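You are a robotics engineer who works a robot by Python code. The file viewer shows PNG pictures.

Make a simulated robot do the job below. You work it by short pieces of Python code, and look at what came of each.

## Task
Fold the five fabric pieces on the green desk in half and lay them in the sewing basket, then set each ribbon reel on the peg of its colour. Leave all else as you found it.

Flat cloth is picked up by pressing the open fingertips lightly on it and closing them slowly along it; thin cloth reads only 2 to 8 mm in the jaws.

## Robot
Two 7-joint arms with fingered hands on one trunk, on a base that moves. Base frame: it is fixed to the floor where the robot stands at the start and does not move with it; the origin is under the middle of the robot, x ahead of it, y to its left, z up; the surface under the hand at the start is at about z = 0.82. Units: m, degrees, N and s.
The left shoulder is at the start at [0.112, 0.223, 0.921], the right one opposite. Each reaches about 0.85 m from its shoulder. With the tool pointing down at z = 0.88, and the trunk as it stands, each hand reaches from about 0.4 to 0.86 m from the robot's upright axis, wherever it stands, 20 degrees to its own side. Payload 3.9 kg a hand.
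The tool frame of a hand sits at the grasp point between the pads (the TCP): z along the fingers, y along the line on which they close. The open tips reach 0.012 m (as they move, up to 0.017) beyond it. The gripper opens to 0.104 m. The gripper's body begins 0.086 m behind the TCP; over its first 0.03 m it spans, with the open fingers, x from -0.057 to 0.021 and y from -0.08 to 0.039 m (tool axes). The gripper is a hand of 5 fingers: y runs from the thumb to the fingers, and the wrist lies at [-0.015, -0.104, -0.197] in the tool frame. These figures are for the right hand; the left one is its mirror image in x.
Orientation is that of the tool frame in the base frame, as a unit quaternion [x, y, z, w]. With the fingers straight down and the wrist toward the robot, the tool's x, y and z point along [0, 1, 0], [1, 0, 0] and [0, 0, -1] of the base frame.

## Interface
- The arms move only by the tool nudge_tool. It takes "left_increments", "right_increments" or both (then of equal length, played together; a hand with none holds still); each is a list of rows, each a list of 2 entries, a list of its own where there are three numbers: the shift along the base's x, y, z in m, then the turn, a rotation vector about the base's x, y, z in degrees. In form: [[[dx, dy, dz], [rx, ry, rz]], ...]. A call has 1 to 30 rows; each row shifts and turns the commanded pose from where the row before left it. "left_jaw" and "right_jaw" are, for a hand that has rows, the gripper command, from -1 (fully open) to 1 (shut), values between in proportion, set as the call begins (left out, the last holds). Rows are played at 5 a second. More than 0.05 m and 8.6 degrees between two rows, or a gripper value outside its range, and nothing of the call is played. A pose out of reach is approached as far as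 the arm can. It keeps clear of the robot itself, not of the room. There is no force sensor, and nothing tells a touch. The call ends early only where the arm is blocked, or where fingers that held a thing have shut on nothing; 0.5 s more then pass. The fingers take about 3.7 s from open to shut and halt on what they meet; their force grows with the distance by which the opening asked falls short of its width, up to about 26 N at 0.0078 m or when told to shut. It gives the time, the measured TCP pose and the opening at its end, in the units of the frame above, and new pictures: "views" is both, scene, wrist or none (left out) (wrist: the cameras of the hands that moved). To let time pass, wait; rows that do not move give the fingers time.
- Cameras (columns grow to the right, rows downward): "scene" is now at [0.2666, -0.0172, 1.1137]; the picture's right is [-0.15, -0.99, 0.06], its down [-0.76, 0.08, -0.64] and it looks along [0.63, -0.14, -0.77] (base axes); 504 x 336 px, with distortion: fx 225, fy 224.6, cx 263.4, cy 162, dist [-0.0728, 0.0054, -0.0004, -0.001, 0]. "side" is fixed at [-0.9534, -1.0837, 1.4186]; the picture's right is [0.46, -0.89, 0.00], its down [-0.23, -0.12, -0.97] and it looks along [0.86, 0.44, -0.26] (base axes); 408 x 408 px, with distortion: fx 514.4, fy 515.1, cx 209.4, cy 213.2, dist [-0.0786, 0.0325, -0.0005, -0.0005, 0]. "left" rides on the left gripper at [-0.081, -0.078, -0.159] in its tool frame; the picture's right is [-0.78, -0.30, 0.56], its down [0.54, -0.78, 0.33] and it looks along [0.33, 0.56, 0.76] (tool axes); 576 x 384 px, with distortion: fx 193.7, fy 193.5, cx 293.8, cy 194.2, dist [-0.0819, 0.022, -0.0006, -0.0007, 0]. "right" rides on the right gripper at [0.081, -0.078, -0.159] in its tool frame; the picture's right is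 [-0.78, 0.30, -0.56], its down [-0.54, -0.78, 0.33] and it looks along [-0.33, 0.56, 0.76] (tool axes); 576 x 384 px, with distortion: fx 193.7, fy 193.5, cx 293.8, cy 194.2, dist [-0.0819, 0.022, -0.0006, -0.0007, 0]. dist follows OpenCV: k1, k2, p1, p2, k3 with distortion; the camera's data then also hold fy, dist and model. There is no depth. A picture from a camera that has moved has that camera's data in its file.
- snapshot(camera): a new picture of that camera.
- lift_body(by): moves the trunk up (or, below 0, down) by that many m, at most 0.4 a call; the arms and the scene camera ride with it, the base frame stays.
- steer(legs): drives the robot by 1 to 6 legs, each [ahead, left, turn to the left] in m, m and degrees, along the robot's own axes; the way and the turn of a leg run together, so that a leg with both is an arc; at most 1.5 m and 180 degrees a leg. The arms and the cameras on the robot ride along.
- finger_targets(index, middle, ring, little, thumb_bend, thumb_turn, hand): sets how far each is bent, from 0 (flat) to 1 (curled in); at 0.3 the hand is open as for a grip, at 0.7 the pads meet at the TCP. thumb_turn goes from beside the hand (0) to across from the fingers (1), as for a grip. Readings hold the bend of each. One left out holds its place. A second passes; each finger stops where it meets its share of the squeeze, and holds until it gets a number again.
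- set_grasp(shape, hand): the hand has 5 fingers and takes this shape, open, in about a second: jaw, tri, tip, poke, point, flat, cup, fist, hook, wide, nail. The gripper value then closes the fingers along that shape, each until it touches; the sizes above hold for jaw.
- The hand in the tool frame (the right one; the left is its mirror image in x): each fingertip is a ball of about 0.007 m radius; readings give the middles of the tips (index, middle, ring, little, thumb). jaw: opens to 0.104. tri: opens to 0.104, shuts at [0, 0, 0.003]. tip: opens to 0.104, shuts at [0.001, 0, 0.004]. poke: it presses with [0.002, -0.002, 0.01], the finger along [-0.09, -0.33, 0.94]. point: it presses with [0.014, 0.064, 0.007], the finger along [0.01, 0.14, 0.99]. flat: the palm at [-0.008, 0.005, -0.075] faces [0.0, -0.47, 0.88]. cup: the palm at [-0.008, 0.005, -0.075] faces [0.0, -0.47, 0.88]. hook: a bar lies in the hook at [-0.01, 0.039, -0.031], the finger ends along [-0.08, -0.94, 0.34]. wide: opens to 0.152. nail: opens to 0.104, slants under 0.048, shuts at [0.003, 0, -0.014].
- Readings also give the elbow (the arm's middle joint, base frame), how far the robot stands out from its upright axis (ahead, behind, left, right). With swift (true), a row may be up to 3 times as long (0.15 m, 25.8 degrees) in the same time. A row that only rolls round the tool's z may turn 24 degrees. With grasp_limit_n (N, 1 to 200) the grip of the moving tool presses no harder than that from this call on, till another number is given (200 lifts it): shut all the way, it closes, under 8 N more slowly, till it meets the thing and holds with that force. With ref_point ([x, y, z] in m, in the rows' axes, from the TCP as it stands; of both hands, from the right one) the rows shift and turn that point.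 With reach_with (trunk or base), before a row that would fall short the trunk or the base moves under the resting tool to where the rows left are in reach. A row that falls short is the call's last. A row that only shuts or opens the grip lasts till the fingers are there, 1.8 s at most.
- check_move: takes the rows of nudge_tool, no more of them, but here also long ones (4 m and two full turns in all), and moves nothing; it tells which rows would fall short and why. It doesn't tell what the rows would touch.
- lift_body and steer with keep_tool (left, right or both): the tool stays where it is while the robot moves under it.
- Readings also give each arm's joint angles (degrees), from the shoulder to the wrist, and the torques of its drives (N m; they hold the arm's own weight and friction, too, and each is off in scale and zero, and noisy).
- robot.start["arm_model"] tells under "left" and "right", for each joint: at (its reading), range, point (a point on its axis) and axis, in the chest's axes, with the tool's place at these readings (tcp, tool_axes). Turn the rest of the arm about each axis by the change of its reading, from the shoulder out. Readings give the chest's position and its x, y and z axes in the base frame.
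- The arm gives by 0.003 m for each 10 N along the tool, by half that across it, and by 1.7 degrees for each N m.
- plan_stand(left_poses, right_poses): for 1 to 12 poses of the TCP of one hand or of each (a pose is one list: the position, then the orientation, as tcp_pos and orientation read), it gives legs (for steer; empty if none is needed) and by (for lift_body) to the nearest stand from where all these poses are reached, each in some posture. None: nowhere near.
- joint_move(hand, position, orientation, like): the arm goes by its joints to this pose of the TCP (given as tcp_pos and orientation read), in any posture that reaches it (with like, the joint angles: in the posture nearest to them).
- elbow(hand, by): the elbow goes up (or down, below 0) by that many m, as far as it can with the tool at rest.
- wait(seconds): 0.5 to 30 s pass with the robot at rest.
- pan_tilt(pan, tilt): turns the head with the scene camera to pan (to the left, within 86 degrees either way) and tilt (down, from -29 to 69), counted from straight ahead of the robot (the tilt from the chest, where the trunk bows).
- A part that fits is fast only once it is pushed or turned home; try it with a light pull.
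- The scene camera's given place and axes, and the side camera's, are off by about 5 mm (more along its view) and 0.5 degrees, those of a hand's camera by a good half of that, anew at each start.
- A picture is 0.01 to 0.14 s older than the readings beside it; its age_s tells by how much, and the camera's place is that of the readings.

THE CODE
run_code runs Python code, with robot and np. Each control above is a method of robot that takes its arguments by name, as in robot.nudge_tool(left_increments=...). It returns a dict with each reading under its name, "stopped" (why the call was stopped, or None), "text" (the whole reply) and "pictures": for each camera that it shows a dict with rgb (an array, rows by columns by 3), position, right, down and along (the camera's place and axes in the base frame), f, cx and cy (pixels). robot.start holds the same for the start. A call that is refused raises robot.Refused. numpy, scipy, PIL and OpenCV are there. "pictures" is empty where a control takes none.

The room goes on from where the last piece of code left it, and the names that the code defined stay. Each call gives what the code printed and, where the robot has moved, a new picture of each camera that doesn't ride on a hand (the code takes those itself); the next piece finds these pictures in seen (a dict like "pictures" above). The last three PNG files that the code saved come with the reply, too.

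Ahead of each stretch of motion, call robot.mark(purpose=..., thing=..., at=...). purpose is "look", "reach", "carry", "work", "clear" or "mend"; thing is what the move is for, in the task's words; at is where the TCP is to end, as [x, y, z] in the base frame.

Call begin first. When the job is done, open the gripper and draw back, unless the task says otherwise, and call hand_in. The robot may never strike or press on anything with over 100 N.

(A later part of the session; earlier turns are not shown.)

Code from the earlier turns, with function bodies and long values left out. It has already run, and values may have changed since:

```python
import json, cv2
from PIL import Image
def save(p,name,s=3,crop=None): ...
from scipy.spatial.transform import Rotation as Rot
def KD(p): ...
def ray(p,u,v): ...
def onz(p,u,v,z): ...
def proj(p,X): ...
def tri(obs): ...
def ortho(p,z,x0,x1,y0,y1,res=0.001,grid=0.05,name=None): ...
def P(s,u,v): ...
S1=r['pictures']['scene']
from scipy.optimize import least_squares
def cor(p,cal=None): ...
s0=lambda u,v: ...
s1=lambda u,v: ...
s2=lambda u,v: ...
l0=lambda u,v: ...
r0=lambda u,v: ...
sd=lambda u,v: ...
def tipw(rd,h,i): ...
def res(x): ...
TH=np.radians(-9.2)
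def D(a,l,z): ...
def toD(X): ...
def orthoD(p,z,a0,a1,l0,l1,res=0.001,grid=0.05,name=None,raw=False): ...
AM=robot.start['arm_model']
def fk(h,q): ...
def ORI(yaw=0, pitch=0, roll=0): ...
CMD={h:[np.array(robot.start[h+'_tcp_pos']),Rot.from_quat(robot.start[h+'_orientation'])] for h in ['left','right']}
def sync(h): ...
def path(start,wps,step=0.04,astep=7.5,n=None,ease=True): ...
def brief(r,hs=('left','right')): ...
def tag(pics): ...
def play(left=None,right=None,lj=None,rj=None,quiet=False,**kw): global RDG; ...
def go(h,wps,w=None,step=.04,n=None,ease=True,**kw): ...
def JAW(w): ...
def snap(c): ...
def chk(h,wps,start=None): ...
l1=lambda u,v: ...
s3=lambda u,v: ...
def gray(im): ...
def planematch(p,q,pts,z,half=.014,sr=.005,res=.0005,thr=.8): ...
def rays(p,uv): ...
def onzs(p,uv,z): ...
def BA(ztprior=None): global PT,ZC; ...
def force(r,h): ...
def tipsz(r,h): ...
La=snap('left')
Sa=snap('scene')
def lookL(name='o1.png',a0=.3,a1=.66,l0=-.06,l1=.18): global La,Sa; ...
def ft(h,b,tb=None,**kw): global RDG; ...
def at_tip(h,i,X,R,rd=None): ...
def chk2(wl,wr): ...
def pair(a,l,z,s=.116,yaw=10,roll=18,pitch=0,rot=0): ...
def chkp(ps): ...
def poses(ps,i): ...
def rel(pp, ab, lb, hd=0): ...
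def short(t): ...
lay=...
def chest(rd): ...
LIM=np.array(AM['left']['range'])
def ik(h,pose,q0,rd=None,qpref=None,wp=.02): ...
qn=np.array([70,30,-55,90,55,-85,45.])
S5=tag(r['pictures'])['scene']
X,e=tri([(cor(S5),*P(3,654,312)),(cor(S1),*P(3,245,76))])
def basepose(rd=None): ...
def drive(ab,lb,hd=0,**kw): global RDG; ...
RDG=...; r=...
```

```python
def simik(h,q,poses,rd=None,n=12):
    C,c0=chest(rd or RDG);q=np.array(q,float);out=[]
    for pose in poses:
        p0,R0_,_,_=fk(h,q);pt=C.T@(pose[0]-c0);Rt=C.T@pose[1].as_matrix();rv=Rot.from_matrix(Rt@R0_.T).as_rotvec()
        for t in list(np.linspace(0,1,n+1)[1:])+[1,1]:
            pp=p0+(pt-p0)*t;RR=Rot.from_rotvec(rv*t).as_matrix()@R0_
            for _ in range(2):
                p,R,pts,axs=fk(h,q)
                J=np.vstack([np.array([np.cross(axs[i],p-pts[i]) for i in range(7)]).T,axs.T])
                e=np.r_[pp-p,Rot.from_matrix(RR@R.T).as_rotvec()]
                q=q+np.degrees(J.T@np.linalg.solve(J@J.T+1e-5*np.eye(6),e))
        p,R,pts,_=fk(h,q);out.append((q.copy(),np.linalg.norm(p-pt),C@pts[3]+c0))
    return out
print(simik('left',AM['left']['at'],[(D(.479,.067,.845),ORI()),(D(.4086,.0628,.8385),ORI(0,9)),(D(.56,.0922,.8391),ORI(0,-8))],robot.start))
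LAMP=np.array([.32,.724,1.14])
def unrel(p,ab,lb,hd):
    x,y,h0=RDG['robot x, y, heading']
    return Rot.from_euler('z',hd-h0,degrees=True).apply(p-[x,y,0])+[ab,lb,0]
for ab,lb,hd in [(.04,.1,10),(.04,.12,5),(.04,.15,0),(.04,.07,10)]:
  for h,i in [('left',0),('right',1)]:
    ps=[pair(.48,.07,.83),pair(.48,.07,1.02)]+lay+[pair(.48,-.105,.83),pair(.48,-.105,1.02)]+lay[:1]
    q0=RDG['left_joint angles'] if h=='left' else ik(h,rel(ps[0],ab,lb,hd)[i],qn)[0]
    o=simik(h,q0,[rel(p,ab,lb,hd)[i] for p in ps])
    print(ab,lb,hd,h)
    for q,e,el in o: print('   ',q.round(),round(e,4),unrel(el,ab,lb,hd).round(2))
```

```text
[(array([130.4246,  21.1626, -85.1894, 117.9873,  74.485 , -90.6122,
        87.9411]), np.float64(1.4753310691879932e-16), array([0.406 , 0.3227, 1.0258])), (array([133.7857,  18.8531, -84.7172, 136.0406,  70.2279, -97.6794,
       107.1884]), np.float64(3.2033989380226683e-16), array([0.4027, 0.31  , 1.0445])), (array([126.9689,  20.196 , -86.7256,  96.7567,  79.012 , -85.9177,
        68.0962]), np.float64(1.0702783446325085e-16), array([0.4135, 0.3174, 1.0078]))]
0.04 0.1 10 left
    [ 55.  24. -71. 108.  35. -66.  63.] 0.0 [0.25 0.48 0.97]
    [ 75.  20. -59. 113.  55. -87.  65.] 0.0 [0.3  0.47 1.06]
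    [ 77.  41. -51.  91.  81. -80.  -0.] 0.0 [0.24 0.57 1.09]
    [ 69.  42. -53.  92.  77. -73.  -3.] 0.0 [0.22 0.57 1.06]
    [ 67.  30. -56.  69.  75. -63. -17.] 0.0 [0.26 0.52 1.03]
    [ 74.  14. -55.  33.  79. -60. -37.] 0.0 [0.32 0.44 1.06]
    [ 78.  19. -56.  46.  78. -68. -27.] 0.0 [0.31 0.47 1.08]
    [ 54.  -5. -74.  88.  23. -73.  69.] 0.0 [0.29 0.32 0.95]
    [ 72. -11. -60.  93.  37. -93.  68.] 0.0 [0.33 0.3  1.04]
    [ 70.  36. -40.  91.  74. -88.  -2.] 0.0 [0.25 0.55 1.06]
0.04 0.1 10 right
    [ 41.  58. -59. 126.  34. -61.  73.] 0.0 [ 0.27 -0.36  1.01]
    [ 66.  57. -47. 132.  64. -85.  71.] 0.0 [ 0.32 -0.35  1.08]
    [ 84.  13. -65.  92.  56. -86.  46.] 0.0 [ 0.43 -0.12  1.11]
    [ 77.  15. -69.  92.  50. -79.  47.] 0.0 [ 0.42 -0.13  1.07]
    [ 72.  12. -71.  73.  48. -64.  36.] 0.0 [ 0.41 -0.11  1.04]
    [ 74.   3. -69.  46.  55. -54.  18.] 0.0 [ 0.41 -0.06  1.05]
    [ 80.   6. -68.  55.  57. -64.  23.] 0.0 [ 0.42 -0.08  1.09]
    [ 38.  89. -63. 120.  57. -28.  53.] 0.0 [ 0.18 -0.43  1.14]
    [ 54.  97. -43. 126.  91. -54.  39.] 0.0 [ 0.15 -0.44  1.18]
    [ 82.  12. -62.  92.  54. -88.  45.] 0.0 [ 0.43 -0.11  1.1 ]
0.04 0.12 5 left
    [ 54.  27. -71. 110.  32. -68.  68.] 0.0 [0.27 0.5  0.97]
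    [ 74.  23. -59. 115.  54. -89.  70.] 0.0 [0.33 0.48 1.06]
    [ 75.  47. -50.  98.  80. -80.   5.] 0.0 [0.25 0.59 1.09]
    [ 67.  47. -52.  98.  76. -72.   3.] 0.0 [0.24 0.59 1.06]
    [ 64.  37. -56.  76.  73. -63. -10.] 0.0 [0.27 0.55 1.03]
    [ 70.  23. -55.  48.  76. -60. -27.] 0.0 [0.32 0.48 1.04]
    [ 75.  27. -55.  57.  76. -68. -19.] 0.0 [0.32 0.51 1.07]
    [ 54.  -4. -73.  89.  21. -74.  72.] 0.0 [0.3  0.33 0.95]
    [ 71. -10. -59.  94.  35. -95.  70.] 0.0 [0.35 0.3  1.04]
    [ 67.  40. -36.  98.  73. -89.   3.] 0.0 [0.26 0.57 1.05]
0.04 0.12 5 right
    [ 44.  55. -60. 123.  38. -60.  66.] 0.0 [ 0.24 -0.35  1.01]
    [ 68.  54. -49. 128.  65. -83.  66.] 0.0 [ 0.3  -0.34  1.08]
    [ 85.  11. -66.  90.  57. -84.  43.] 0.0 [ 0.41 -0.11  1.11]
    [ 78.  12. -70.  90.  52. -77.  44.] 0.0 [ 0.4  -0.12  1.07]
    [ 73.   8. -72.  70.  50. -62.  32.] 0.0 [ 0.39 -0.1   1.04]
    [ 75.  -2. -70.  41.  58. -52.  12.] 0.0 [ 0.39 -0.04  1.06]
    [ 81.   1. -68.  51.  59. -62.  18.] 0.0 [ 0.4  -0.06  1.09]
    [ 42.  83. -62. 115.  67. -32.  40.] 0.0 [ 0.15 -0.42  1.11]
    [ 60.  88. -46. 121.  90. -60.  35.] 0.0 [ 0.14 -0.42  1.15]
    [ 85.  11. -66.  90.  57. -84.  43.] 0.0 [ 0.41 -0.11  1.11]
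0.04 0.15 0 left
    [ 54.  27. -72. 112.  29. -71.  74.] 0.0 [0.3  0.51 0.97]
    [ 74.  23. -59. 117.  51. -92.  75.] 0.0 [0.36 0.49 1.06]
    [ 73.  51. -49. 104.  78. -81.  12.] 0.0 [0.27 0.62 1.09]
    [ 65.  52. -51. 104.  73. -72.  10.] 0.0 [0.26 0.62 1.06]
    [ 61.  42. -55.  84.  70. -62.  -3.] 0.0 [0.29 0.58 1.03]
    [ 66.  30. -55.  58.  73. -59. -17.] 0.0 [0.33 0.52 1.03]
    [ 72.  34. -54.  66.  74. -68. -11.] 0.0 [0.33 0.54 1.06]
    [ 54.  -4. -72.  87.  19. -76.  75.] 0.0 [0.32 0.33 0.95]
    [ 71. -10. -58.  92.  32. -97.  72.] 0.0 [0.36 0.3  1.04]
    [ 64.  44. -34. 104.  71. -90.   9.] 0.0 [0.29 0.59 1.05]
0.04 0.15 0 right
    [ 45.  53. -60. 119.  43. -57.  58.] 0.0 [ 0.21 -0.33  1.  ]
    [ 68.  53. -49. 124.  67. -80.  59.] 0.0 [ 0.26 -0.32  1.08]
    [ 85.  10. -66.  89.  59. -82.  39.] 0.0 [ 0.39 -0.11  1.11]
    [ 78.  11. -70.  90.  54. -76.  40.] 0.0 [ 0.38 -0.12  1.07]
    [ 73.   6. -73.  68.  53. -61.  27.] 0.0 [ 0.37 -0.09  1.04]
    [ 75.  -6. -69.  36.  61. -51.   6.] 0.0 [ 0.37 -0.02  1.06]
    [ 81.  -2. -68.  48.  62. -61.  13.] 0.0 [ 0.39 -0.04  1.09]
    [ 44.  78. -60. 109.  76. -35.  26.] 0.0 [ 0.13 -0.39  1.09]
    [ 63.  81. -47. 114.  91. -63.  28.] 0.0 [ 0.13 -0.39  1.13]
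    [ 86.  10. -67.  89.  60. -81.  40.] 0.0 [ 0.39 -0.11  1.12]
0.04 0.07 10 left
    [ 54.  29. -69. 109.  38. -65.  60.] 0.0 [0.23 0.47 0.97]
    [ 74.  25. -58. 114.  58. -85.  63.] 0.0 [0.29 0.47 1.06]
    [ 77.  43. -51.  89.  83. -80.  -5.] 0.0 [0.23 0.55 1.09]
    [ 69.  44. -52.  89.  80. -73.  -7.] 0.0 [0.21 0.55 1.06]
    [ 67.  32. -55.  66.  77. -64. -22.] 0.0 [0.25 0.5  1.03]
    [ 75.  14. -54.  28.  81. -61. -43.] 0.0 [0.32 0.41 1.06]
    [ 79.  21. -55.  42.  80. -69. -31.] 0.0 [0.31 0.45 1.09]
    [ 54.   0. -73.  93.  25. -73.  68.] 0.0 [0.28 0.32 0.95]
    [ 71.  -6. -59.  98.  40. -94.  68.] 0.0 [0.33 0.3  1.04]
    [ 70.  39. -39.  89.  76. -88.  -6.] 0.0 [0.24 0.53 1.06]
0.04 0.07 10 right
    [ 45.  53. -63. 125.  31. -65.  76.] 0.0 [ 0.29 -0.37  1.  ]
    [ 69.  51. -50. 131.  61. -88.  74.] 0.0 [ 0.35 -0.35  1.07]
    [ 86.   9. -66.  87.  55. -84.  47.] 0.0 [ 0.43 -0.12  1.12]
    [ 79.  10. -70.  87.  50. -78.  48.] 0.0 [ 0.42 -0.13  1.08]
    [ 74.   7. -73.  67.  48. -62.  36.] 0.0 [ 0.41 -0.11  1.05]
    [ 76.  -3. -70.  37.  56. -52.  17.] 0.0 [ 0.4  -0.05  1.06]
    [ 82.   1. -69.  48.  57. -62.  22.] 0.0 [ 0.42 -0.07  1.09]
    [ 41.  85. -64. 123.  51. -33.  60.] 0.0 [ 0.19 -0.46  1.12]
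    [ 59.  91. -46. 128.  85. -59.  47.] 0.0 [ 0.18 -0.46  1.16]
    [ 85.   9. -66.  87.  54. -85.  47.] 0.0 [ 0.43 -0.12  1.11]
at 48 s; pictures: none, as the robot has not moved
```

```python
robot.mark(purpose='reach',thing='blue fabric piece',at=D(.585,.2,1.06).tolist())
r=drive(.03,.10,9.1)
r=robot.pan_tilt(pan=-5,tilt=48);RDG=r;S6=tag(r['pictures'])['scene'];save(S6,'s.png',3)
brief(r);print(r['text'])
orthoD(S6,ZC,.3,.8,-.4,.62,res=.0007,name='o1.png')
```

```text
base [0.0285 0.0988 9.2   ] None t 49.7
left t 51.3 desk [0.5827 0.2015 1.0655] err [0.     0.0007 0.    ] rot [-0.1  0.1  0. ] w 0.0898 q [90.7, 12.4, -62.6, 78.6, 58.2, -97.2, 47.6] elb [0.33 0.43 1.15]
right t 51.3 desk [ 0.4677 -0.2884  1.2283] err [0.     0.0012 0.0006] rot [-0.2 -0.   0. ] w 0.1037 q [20.9, 112.7, 14.5, 99.4, 110.2, -80.7, 14.3] elb [ 0.12 -0.41  1.28]
time_s: 51.3
left_tcp_pos: [0.6074, 0.1057, 1.0655]
left_orientation: [0.76, 0.646, -0.045, -0.054]
left_width: 0.0898
left_shape: jaw
left_bend: [0.35, 0.35, 0.36, 0.36, 0.36, 0.98]
left_fingertips: [[-0.0057, 0.0521, 0.0035], [0.0112, 0.0519, 0.0042], [0.0283, 0.0515, 0.0011], [0.0424, 0.0503, -0.0164], [0.0006, -0.0539, 0.0038]]
left_joint angles: [90.7, 12.4, -62.6, 78.6, 58.2, -97.2, 47.6]
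left_joint torques: [15.4, -0.24, 7.99, 0.83, -0.59, 0.18, -0.17]
left_elbow: [0.395, 0.371, 1.148]
right_tcp_pos: [0.4156, -0.3595, 1.2283]
right_orientation: [0.707, 0.708, -0.001, 0.001]
right_width: 0.1037
right_shape: jaw
right_bend: [0.3, 0.3, 0.3, 0.3, 0.3, 0.97]
right_fingertips: [[0.0055, 0.0581, 0.0036], [-0.0111, 0.0597, 0.0044], [-0.028, 0.059, 0.0002], [-0.0435, 0.0565, -0.0183], [0.0003, -0.0594, 0.0021]]
right_joint angles: [20.9, 112.7, 14.5, 99.4, 110.2, -80.7, 14.3]
right_joint torques: [4.22, 10.44, 6.36, -2.42, -0.07, 0.84, -0.03]
right_elbow: [0.049, -0.428, 1.283]
trunk travel left (down, up): [-0.269, 0.123]
robot x, y, heading: [0.0439, 0.0929, 0.0]
stands out: [0.64, 0.38, 0.35, 0.6]
chest position: [0.0318, 0.0931, 1.1539]
chest axes: [[0.9984, 0.0, -0.0564], [0.0001, 1.0, 0.0019], [0.0564, -0.0019, 0.9984]]
head pan, tilt: [-5.1, 48.1]
at 51 s; pictures: scene, side, s.png, o1.png
```

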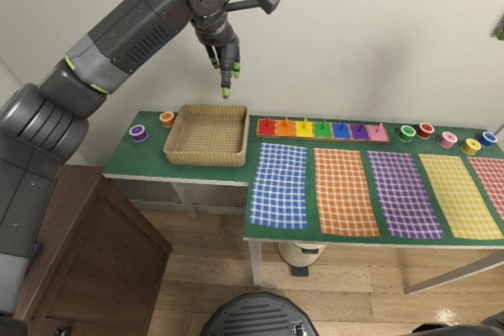

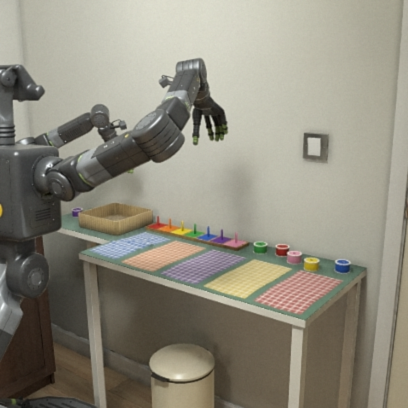

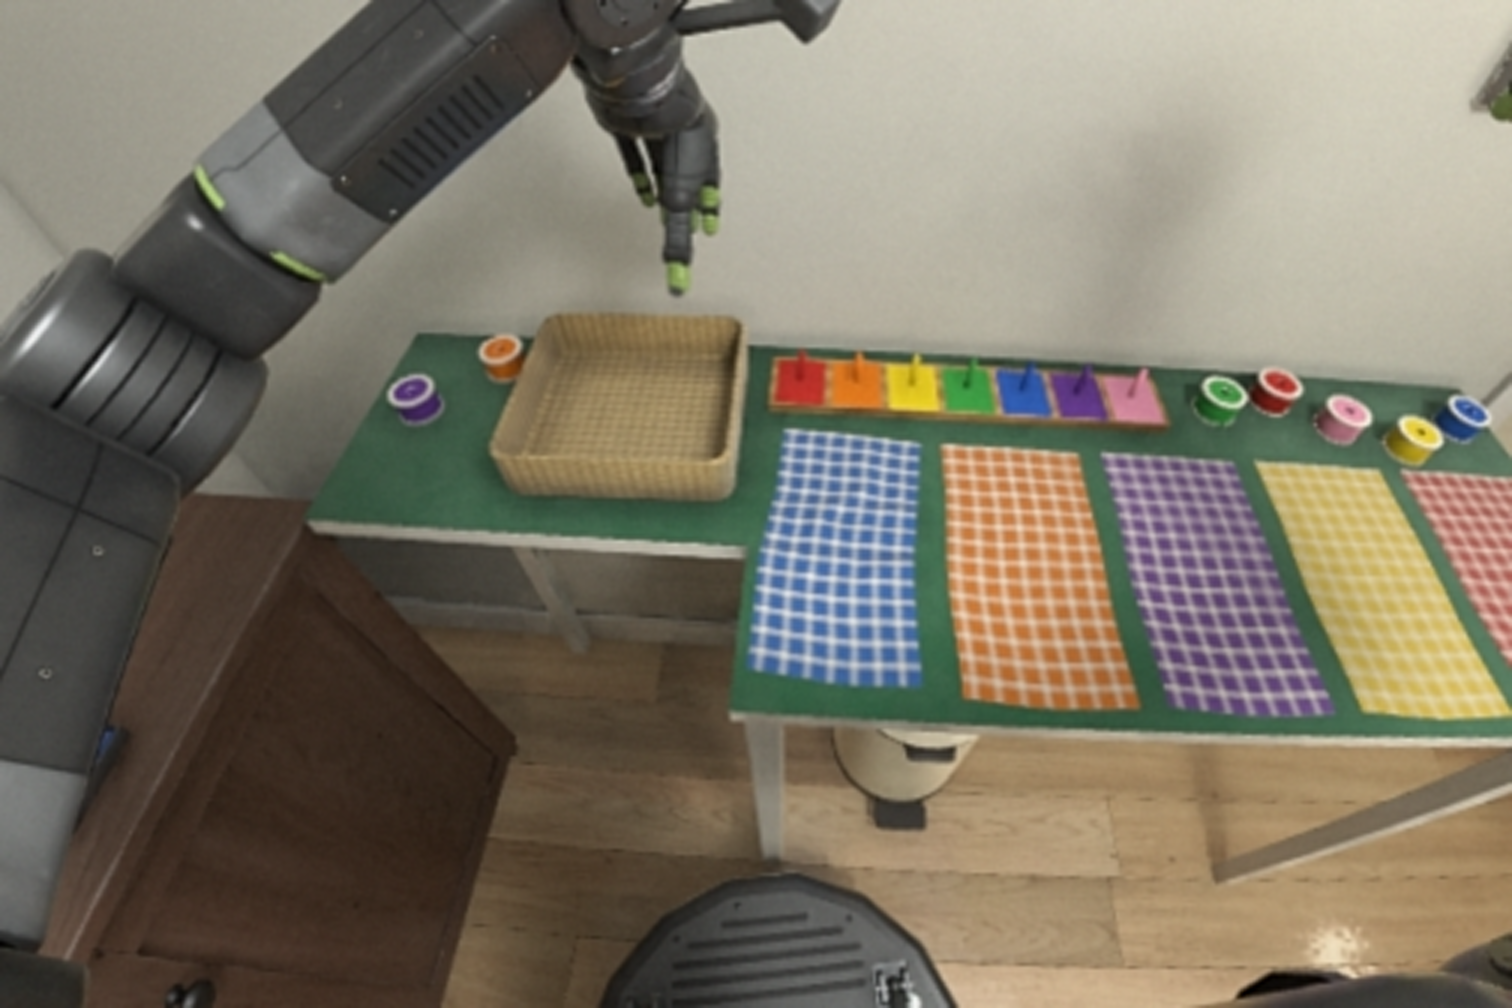

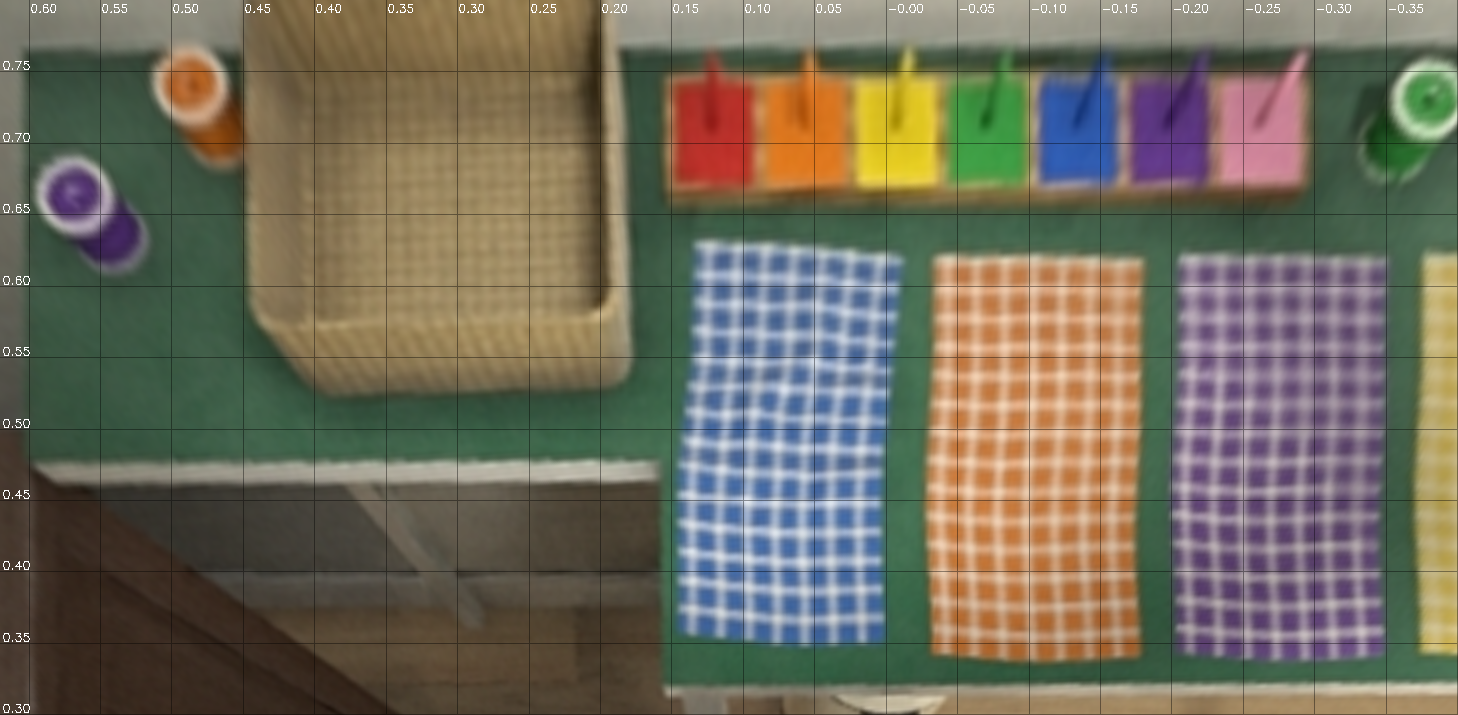

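```python
robot.mark(purpose='reach',thing='blue fabric piece',at=D(.492,.13,.86).tolist())
r=robot.set_grasp(shape='tip',hand='left');RDG=r
print(r['left_bend'],r['left_fingertips'],r['left_width'])
r=robot.set_grasp(shape='tip',hand='right');RDG=r
print(r['right_bend'],r['right_fingertips'],r['right_width'])
Sd=snap('side');save(Sd,'sd.png',8,(70,40,250,180));Ra=snap('right');save(Ra,'r.png',4,(230,130,450,330));save(snap('scene'),'s.png',8,(170,0,300,120))
```

```text
[0.32, 0.9, 0.93, 0.92, 0.3, 0.97] [[-0.0004, 0.0583, 0.0014], [0.0096, -0.0029, -0.0424], [0.0246, -0.0076, -0.0513], [0.0373, -0.0085, -0.0556], [-0.0002, -0.0609, 0.0013]] 0.0966
[0.31, 0.92, 0.94, 0.92, 0.3, 0.97] [[0.001, 0.0584, 0.0033], [-0.009, -0.0024, -0.0457], [-0.0249, -0.007, -0.0531], [-0.0367, -0.0091, -0.0558], [0.0003, -0.0594, 0.0021]] 0.1034
at 54 s; pictures: scene, side, sd.png, r.png, s.png
```

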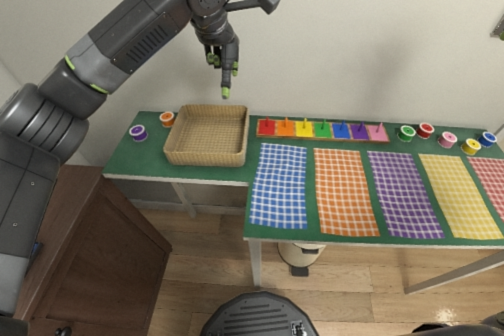

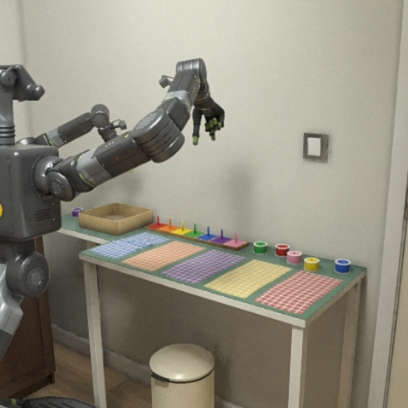

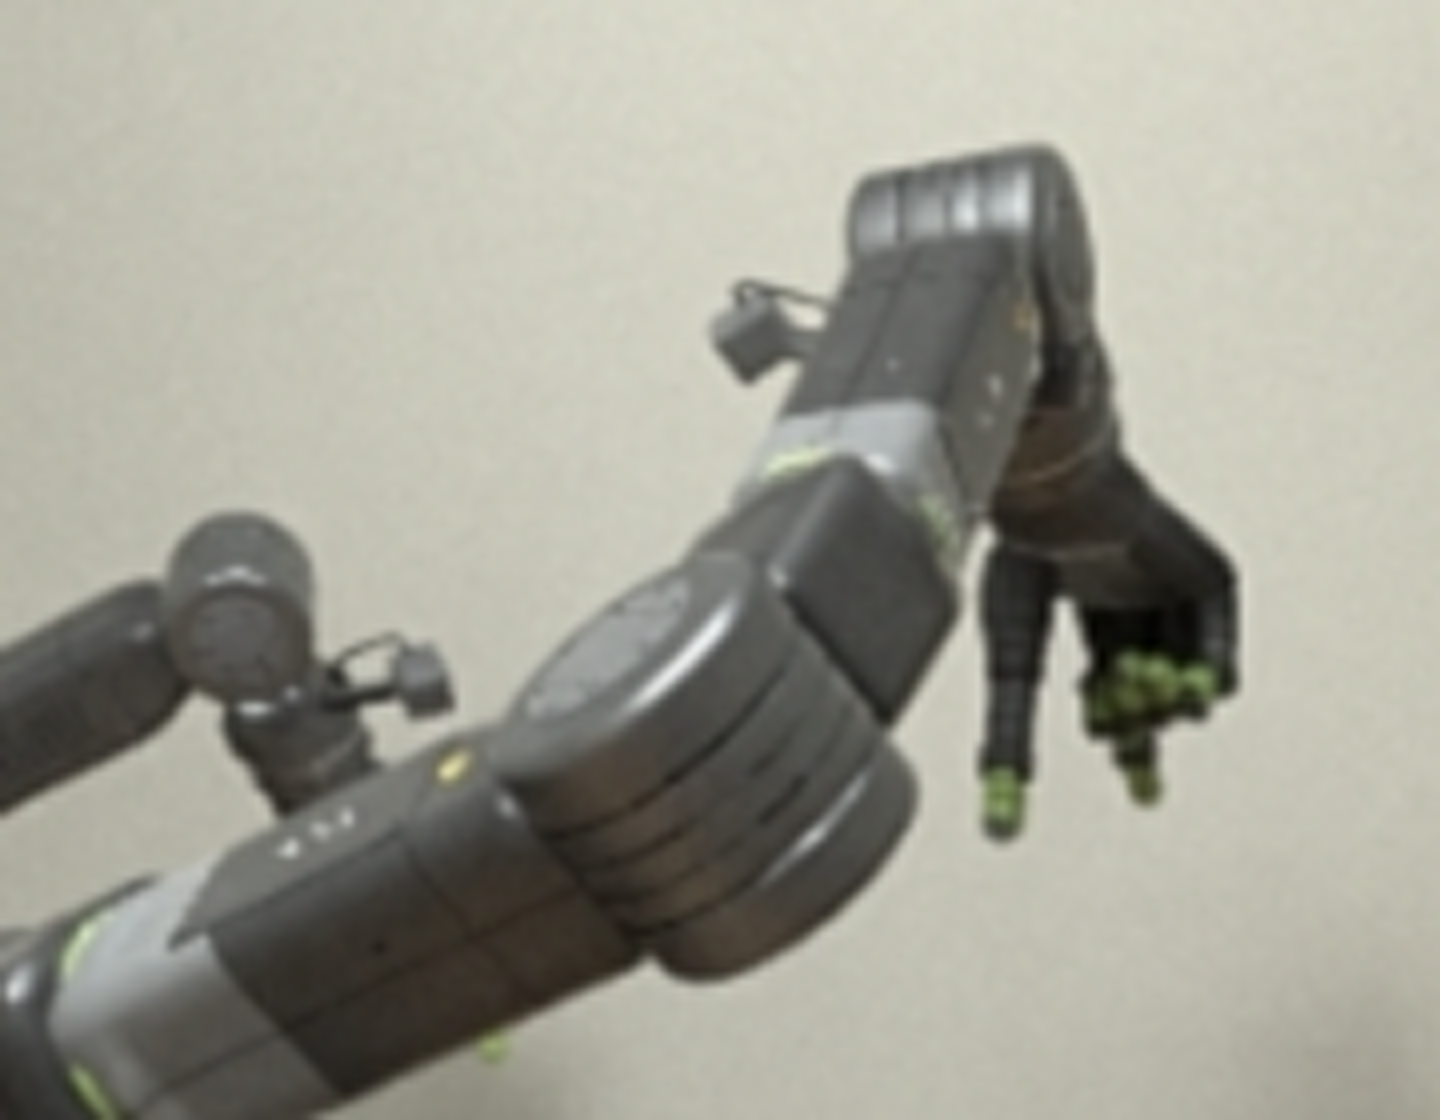

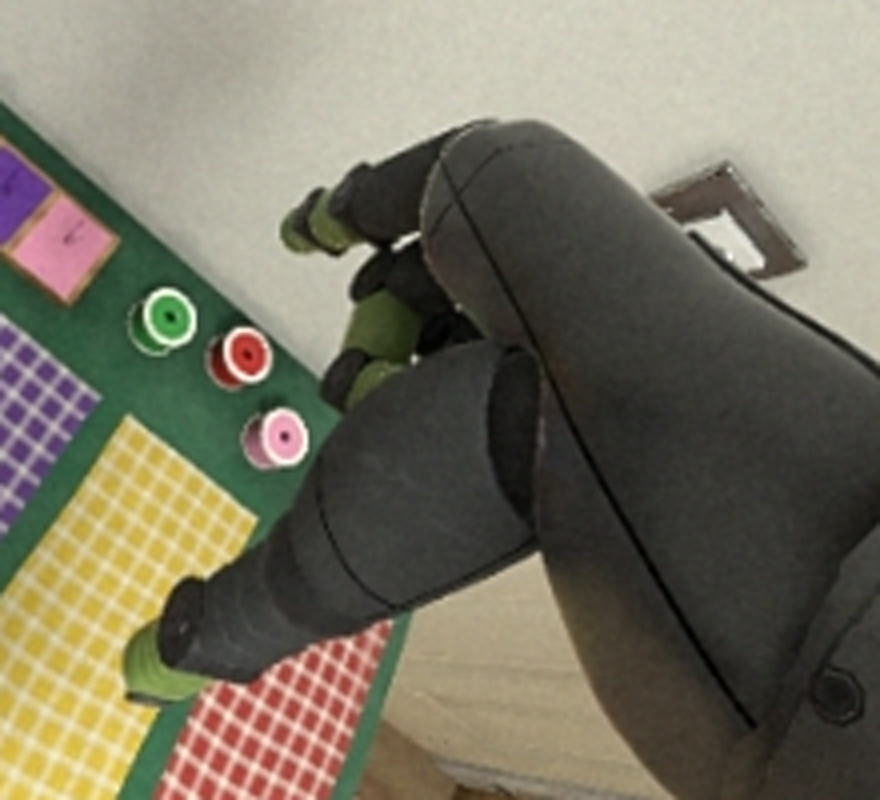

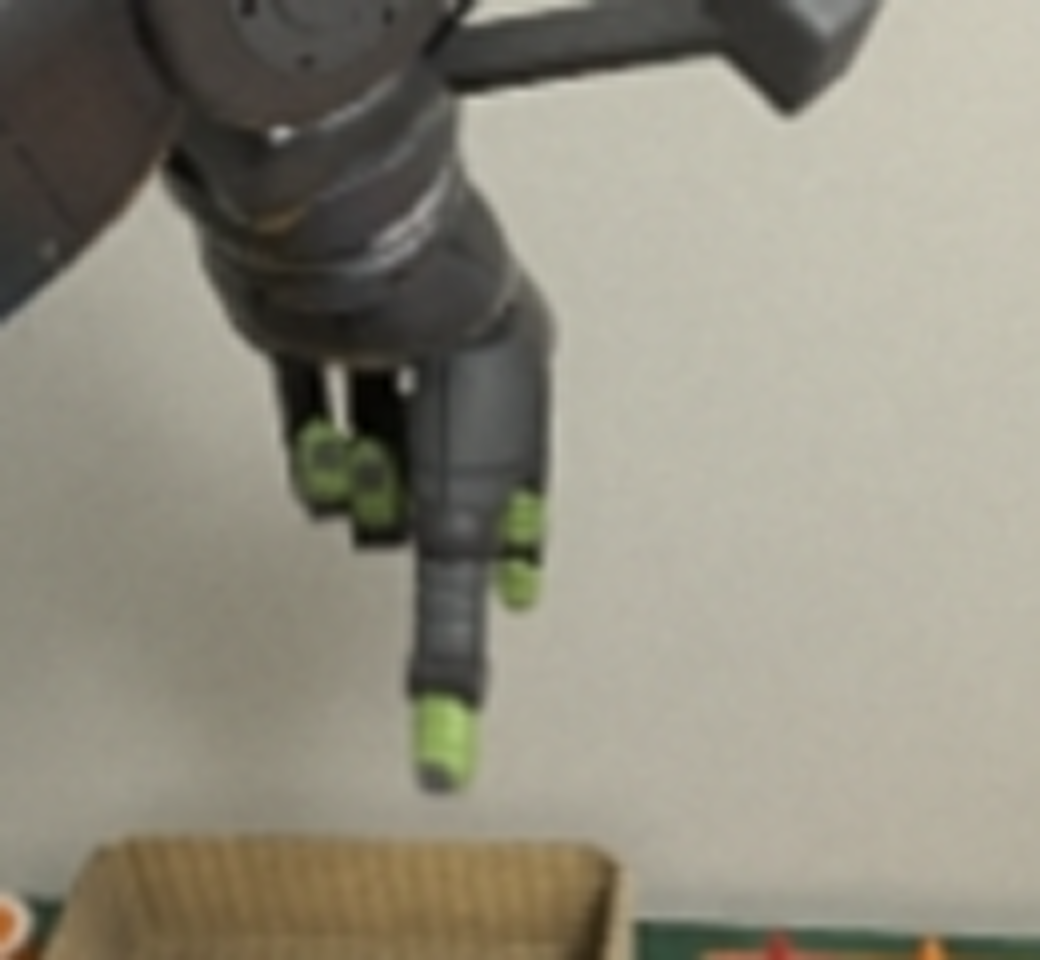

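```python
def spheres(h,w=0.,shape='tip'):
    g=w/2
    S=[(0,-g-.007,.003,.007),(-.001,-.022-g*.7,-.012,.009),(-.002,-.032-g*.5,-.03,.011),(-.003,-.04-g*.25,-.06,.015),(-.003,-.035,-.10,.019),
       (0,g+.007,.003,.007),(-.003,.022+g*.7,-.006,.008),(-.006,.035+g*.4,-.03,.01),(-.012,.027,-.075,.012)]
    if shape=='tip': S+=[(.01,.025,-.024,.01),(.01,.003,-.025,.009),(.028,.022,-.028,.01),(.027,0,-.032,.009),(.044,.02,-.038,.009),(.041,0,-.04,.009)]
    else:
        for x,z in [(.011,.004),(.028,0),(.043,-.012)]: S+=[(x,g+.007,z,.007),(x,.022+g*.7,z-.01,.008),(x,.035+g*.4,z-.034,.01)]
    S+=[(.047,.015,-.075,.011),(.028,.025,-.072,.012),(.008,.028,-.072,.012),(.04,-.005,-.095,.018),(.038,-.028,-.118,.02),(0,0,-.1,.022),(.015,-.06,-.14,.04),(.015,-.104,-.197,.064),(-.085,-.085,-.168,.023),(-.05,-.078,-.16,.012)]
    S=np.array(S)
    if h=='right':S[:,0]*=-1
    return S
def world(h,pose,w=0,shape='tip'):
    S=spheres(h,w,shape);return toD(pose[0]+pose[1].apply(S[:,:3])),S[:,3]
BK=dict(a0=.524,a1=.745,l0=.184,l1=.412,z=.881,t=.004,r=.02)
def basketclear(X,rr):
    c=np.array([(BK['a0']+BK['a1'])/2,(BK['l0']+BK['l1'])/2]);hw=np.array([BK['a1']-BK['a0'],BK['l1']-BK['l0']])/2-BK['r']
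    q=np.abs(X[:,:2]-c)-hw;sdf=np.linalg.norm(np.maximum(q,0),axis=1)+np.minimum(q.max(1),0)-BK['r']
    dh=np.maximum(np.abs(sdf+BK['t']/2)-BK['t']/2,0);dz=np.maximum(X[:,2]-BK['z'],0)
    return (np.hypot(dh,dz)-rr)
def clear(pp,w=0):
    A,ra=world('left',pp[0],w);B,rb=world('right',pp[1],w)
    d=np.linalg.norm(A[:,None]-B[None],axis=2)-ra[:,None]-rb[None];ij=np.unravel_index(d.argmin(),d.shape)
    bl,br=basketclear(A,ra),basketclear(B,rb)
    m=np.ones(len(A),bool);m[[0,5,6]]=False
    return 'hands %.3f %s basket L %.3f(%d) R %.3f(%d) low %.3f wall %.3f'%(d.min(),tuple(map(int,ij)),bl.min(),bl.argmin(),br.min(),br.argmin(),min((A[m,2]-ra[m]).min(),(B[m,2]-rb[m]).min()),.768-max((A[:,0]+ra).max(),(B[:,0]+rb).max()))
for yl,rl,yr,rr_ in [(10,18,10,18),(10,10,10,26),(5,12,5,28),(0,12,0,30),(3,12,3,30),(10,12,10,24)]:
    print(yl,rl,yr,rr_,clear(((D(.492,.13,.831),ORI(-yl,0,-rl)),(D(.485,.014,.831),ORI(yr,0,rr_))),.032))
for yaw,roll in [(10,18),(20,12),(25,8),(30,5),(35,3),(40,0)]:
    for z in [.84,.855]: print(yaw,roll,z,clear(pair(.675,.298,z,yaw=yaw,roll=roll),.015))
```

```text
10 18 10 18 hands 0.043 (23, 23) basket L -0.001(15) R 0.157(7) low 0.834 wall 0.225
10 10 10 26 hands 0.043 (23, 23) basket L 0.008(13) R 0.158(6) low 0.833 wall 0.225
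5 12 5 28 hands 0.041 (23, 23) basket L 0.008(13) R 0.161(6) low 0.833 wall 0.225
0 12 0 30 hands 0.033 (23, 23) basket L 0.010(13) R 0.164(6) low 0.831 wall 0.225
3 12 3 30 hands 0.041 (23, 23) basket L 0.009(13) R 0.162(6) low 0.831 wall 0.225
10 12 10 24 hands 0.043 (23, 23) basket L 0.006(15) R 0.158(6) low 0.833 wall 0.225
10 18 0.84 hands 0.043 (23, 23) basket L -0.008(14) R -0.008(14) low 0.843 wall 0.045
10 18 0.855 hands 0.043 (23, 23) basket L -0.008(14) R -0.008(14) low 0.858 wall 0.045
20 12 0.84 hands 0.038 (23, 23) basket L -0.003(14) R -0.003(14) low 0.843 wall 0.043
20 12 0.855 hands 0.038 (23, 23) basket L -0.001(14) R -0.001(14) low 0.858 wall 0.043
25 8 0.84 hands 0.032 (23, 23) basket L 0.001(14) R 0.001(14) low 0.843 wall 0.042
25 8 0.855 hands 0.032 (23, 23) basket L 0.004(14) R 0.004(14) low 0.858 wall 0.042
30 5 0.84 hands 0.034 (23, 23) basket L 0.005(14) R 0.005(14) low 0.843 wall 0.042
30 5 0.855 hands 0.034 (23, 23) basket L 0.008(14) R 0.008(14) low 0.858 wall 0.042
35 3 0.84 hands 0.043 (23, 23) basket L 0.008(14) R 0.008(14) low 0.843 wall 0.041
35 3 0.855 hands 0.043 (23, 23) basket L 0.011(14) R 0.011(14) low 0.858 wall 0.041
40 0 0.84 hands 0.038 (7, 7) basket L 0.012(14) R 0.012(14) low 0.843 wall 0.040
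40 0 0.855 hands 0.038 (7, 7) basket L 0.016(14) R 0.016(14) low 0.858 wall 0.040
at 54 s; pictures: none, as the robot has not moved
```

```python
PL=(D(.492,.128,.831),ORI(-4,0,-12));PR=(D(.485,.015,.831),ORI(4,0,28))
def up(p,dz,da=0,dl=0): return (p[0]+D(da,dl,dz),p[1])
hov=up(PR,.09,0,-.06)
qr,e,el=ik('right',hov,[45,58,-59,120,40,-61,65],qpref=[45,58,-59,120,40,-61,65]);print(qr.round(),e)
robot.mark(purpose='reach',thing='blue fabric piece',at=hov[0].tolist())
r=robot.joint_move(hand='right',position=hov[0].tolist(),orientation=hov[1].as_quat().tolist(),like=qr.tolist());RDG=r;CMD['right']=list(hov);brief(r,['right'])
def go2(wl,wr,w=None,step=.04,n=None,ease=True,**kw):
    a=path(CMD['left'],wl,step,n=n,ease=ease);b=path(CMD['right'],wr,step,n=n,ease=ease);N=max(len(a),len(b))
    a=path(CMD['left'],wl,step,n=N,ease=ease);b=path(CMD['right'],wr,step,n=N,ease=ease)
    j=None if w is None else JAW(w)
    return play(left=a,right=b,lj=j,rj=j,**kw)
robot.mark(purpose='reach',thing='blue fabric piece',at=PL[0].tolist())
r=go2([up(PL,.09,0,.005),up(PL,.015)+(.025,)],[up(PR,.06,0,-.02),up(PR,.015)+(.025,)],w=.032)
for h in ['left','right']:print(r[h+'_bend'],r[h+'_fingertips'],toD(tipw(r,h,0)),toD(tipw(r,h,4)))
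def look2(name,a0=.3,a1=.66,l0=-.06,l1=.18,z=None):
    global La,Ra,Sa
    La=snap('left');Ra=snap('right');Sa=snap('scene');z=z or ZC
    A=np.hstack([orthoD(p,z,a0,a1,l0,l1,res=(l1-l0)/480) for p in (La,Sa,Ra)])
    B=cv2.resize(np.hstack([La['rgb'][84:,190:530],Ra['rgb'][84:,58:398]]),(A.shape[1],int(A.shape[1]*300/680)),interpolation=cv2.INTER_CUBIC)
    Image.fromarray(np.vstack([A,B])).save(name)
look2('o1.png')
```

```text
[ 46.  74. -51. 129.  55. -51.  73.] 1.254110733105474e-06
right t 57.1 desk [ 0.485  -0.0459  0.9205] err [-0.0002 -0.0008 -0.0005] rot [0.1 0.3 0.1] w 0.104 q [44.6, 74.0, -49.4, 129.3, 55.4, -51.8, 72.2] elb [ 0.22 -0.41  1.08]
left t 59.6 desk [0.4913 0.1287 0.8456] err [-0.0005  0.0008 -0.0004] rot [-0.1  0.1 -0.1] w 0.0296 q [60.1, 20.8, -73.3, 106.2, 31.9, -75.5, 69.5] elb [0.27 0.47 0.99]
right t 59.6 desk [0.4849 0.0144 0.8459] err [-0.0002 -0.0006 -0.0001] rot [0.1 0.3 0.1] w 0.0333 q [38.4, 59.2, -54.4, 124.7, 36.1, -54.3, 78.8] elb [ 0.25 -0.37  1.01]
[0.57, 0.93, 0.95, 0.96, 0.58, 1.0] [[-0.0005, 0.0231, 0.0038], [0.0084, -0.0039, -0.0466], [0.0247, -0.0075, -0.0561], [0.0357, -0.0081, -0.0619], [-0.0002, -0.024, 0.0031]] [0.5143 0.1258 0.842 ] [0.4673 0.1296 0.8426]
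[0.58, 0.93, 0.95, 0.96, 0.58, 1.0] [[-0.0001, 0.0214, 0.003], [-0.0097, -0.004, -0.0473], [-0.0249, -0.0071, -0.0566], [-0.0374, -0.0072, -0.0616], [0.0001, -0.0246, 0.003]] [0.5062 0.0173 0.8431] [0.4603 0.0142 0.8435]
at 60 s; pictures: scene, side, o1.png
```

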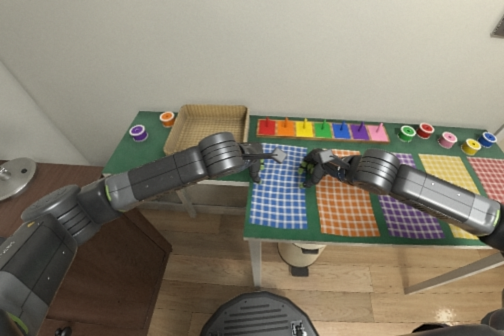

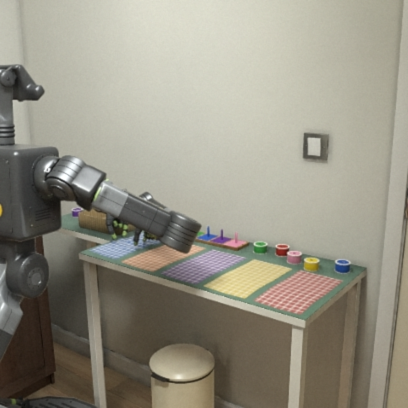

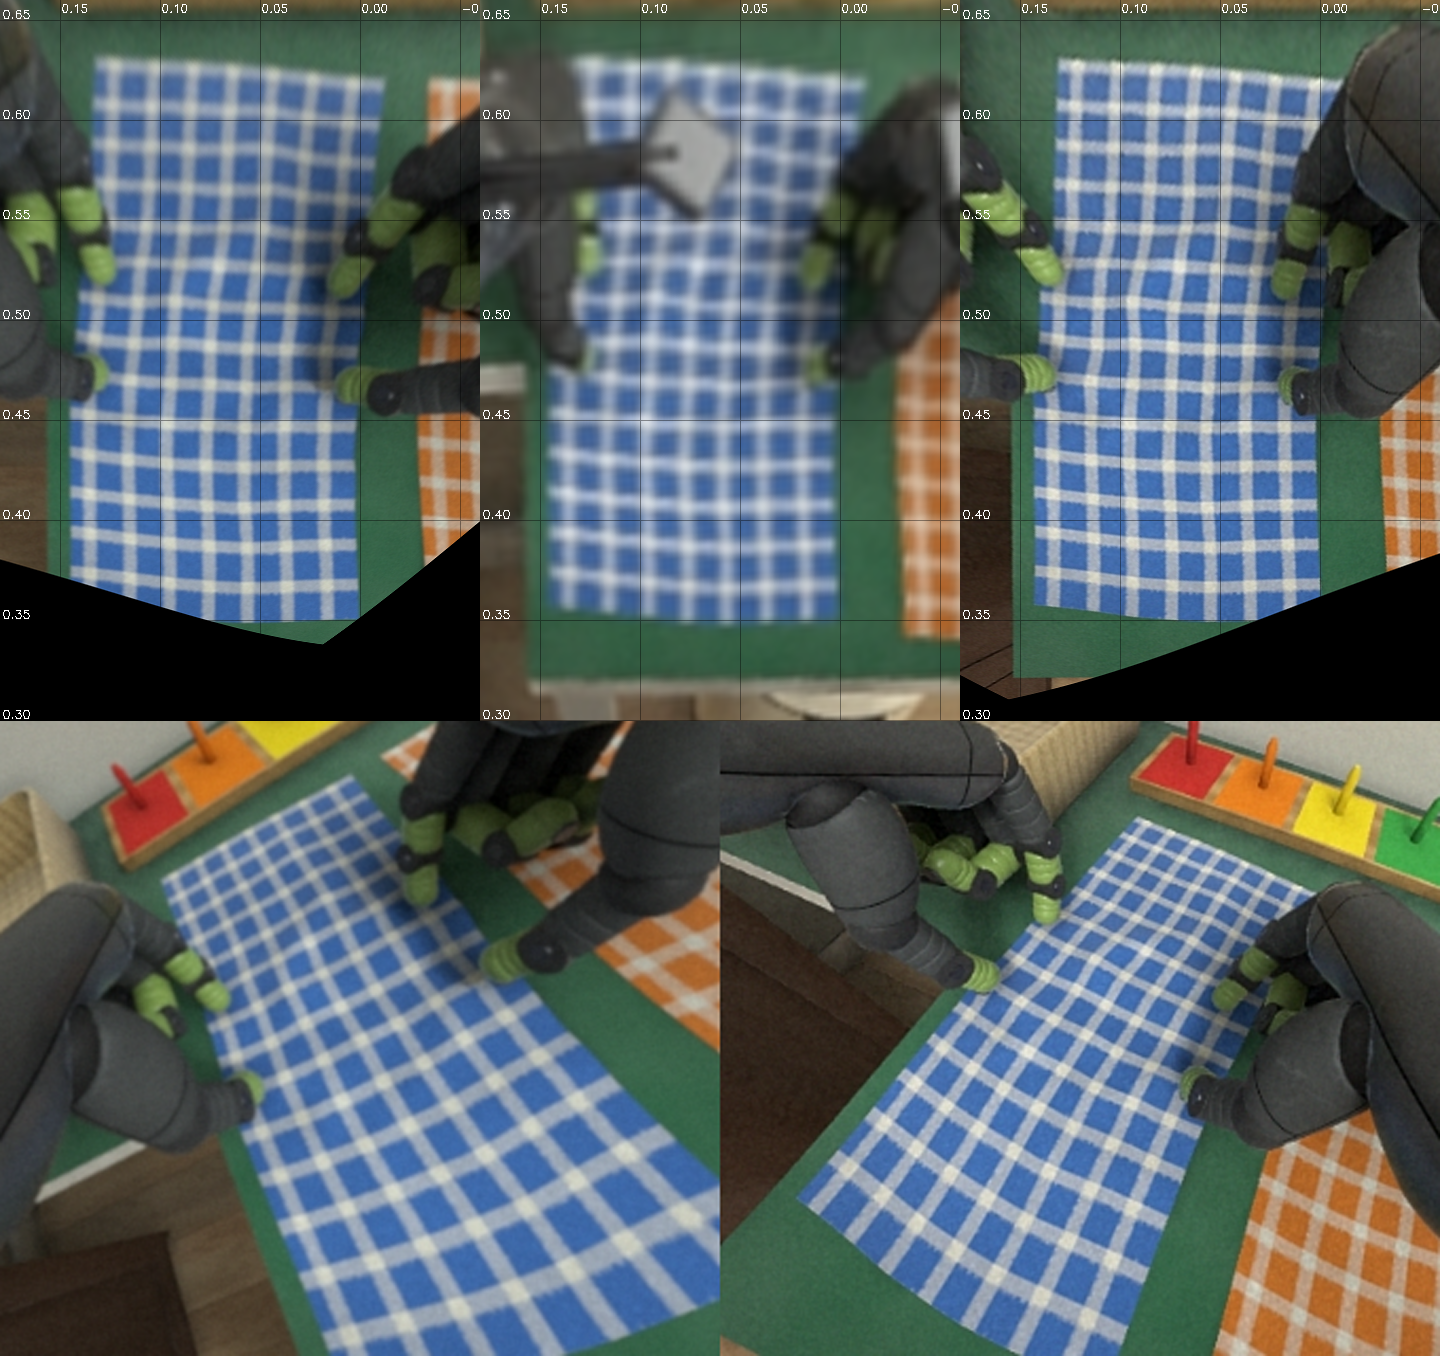

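```python
def press(h,da=0,dl=0,zt=.8255):
    # pose that puts index and thumb tips level at height zt
    ti,tt=tipw(RDG,h,0),tipw(RDG,h,4);m=(ti+tt)/2;v=ti-tt
    ax=np.cross(v,[0,0,1.]);ax/=np.linalg.norm(ax)
    dR=Rot.from_rotvec(-ax*np.arcsin(v[2]/np.linalg.norm(v)))
    return (CMD[h][0]+D(da,dl,zt-m[2]),dR*CMD[h][1],.008)
def tipinfo(r):
    for h in ['left','right']:print(h,'w',r[h+'_width'],r[h+'_bend'],'idx',toD(tipw(r,h,0)),'th',toD(tipw(r,h,4)),'dz',round(r[h+'_tcp_pos'][2]-CMD[h][0][2],4))
def ft2(h,b,tb=None):
    global RDG
    r=robot.finger_targets(index=b,thumb_bend=b if tb is None else tb,hand=h);RDG=r
    if r['stopped']:print(r['stopped'])
    return r
r=go2([press('left',.002,-.001)],[press('right',.002)]);tipinfo(r)
robot.mark(purpose='work',thing='blue fabric piece',at=r['left_tcp_pos'])
r=ft2('left',.64);r=ft2('right',.64);tipinfo(r)
look2('o1.png')
```

```text
left t 60.7 desk [0.493  0.1279 0.8325] err [-0.0009  0.001   0.0033] rot [-0.   0.3 -0.2] w 0.0303 q [59.5, 20.8, -74.9, 104.8, 30.3, -73.1, 70.1] elb [0.26 0.46 0.98]
right t 60.7 desk [0.4864 0.0142 0.832 ] err [-0.0007 -0.0006  0.0038] rot [0.3 0.3 0.1] w 0.034 q [36.6, 58.5, -54.9, 122.9, 33.9, -51.9, 78.6] elb [ 0.24 -0.36  1.  ]
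left w 0.0303 [0.57, 0.93, 0.95, 0.96, 0.58, 1.0] idx [0.516  0.1249 0.8291] th [0.469  0.1288 0.8293] dz 0.0033
right w 0.034 [0.58, 0.93, 0.95, 0.96, 0.57, 1.0] idx [0.5076 0.0171 0.8294] th [0.4625 0.0144 0.8303] dz 0.0038
left w 0.0136 [0.64, 0.93, 0.95, 0.96, 0.67, 1.0] idx [0.5075 0.1199 0.83  ] th [0.4793 0.1266 0.8296] dz 0.0032
right w 0.0197 [0.65, 0.95, 0.97, 0.97, 0.56, 1.0] idx [0.5002 0.0238 0.8293] th [0.4675 0.0121 0.8288] dz 0.0025
at 63 s; pictures: scene, side, o1.png
```

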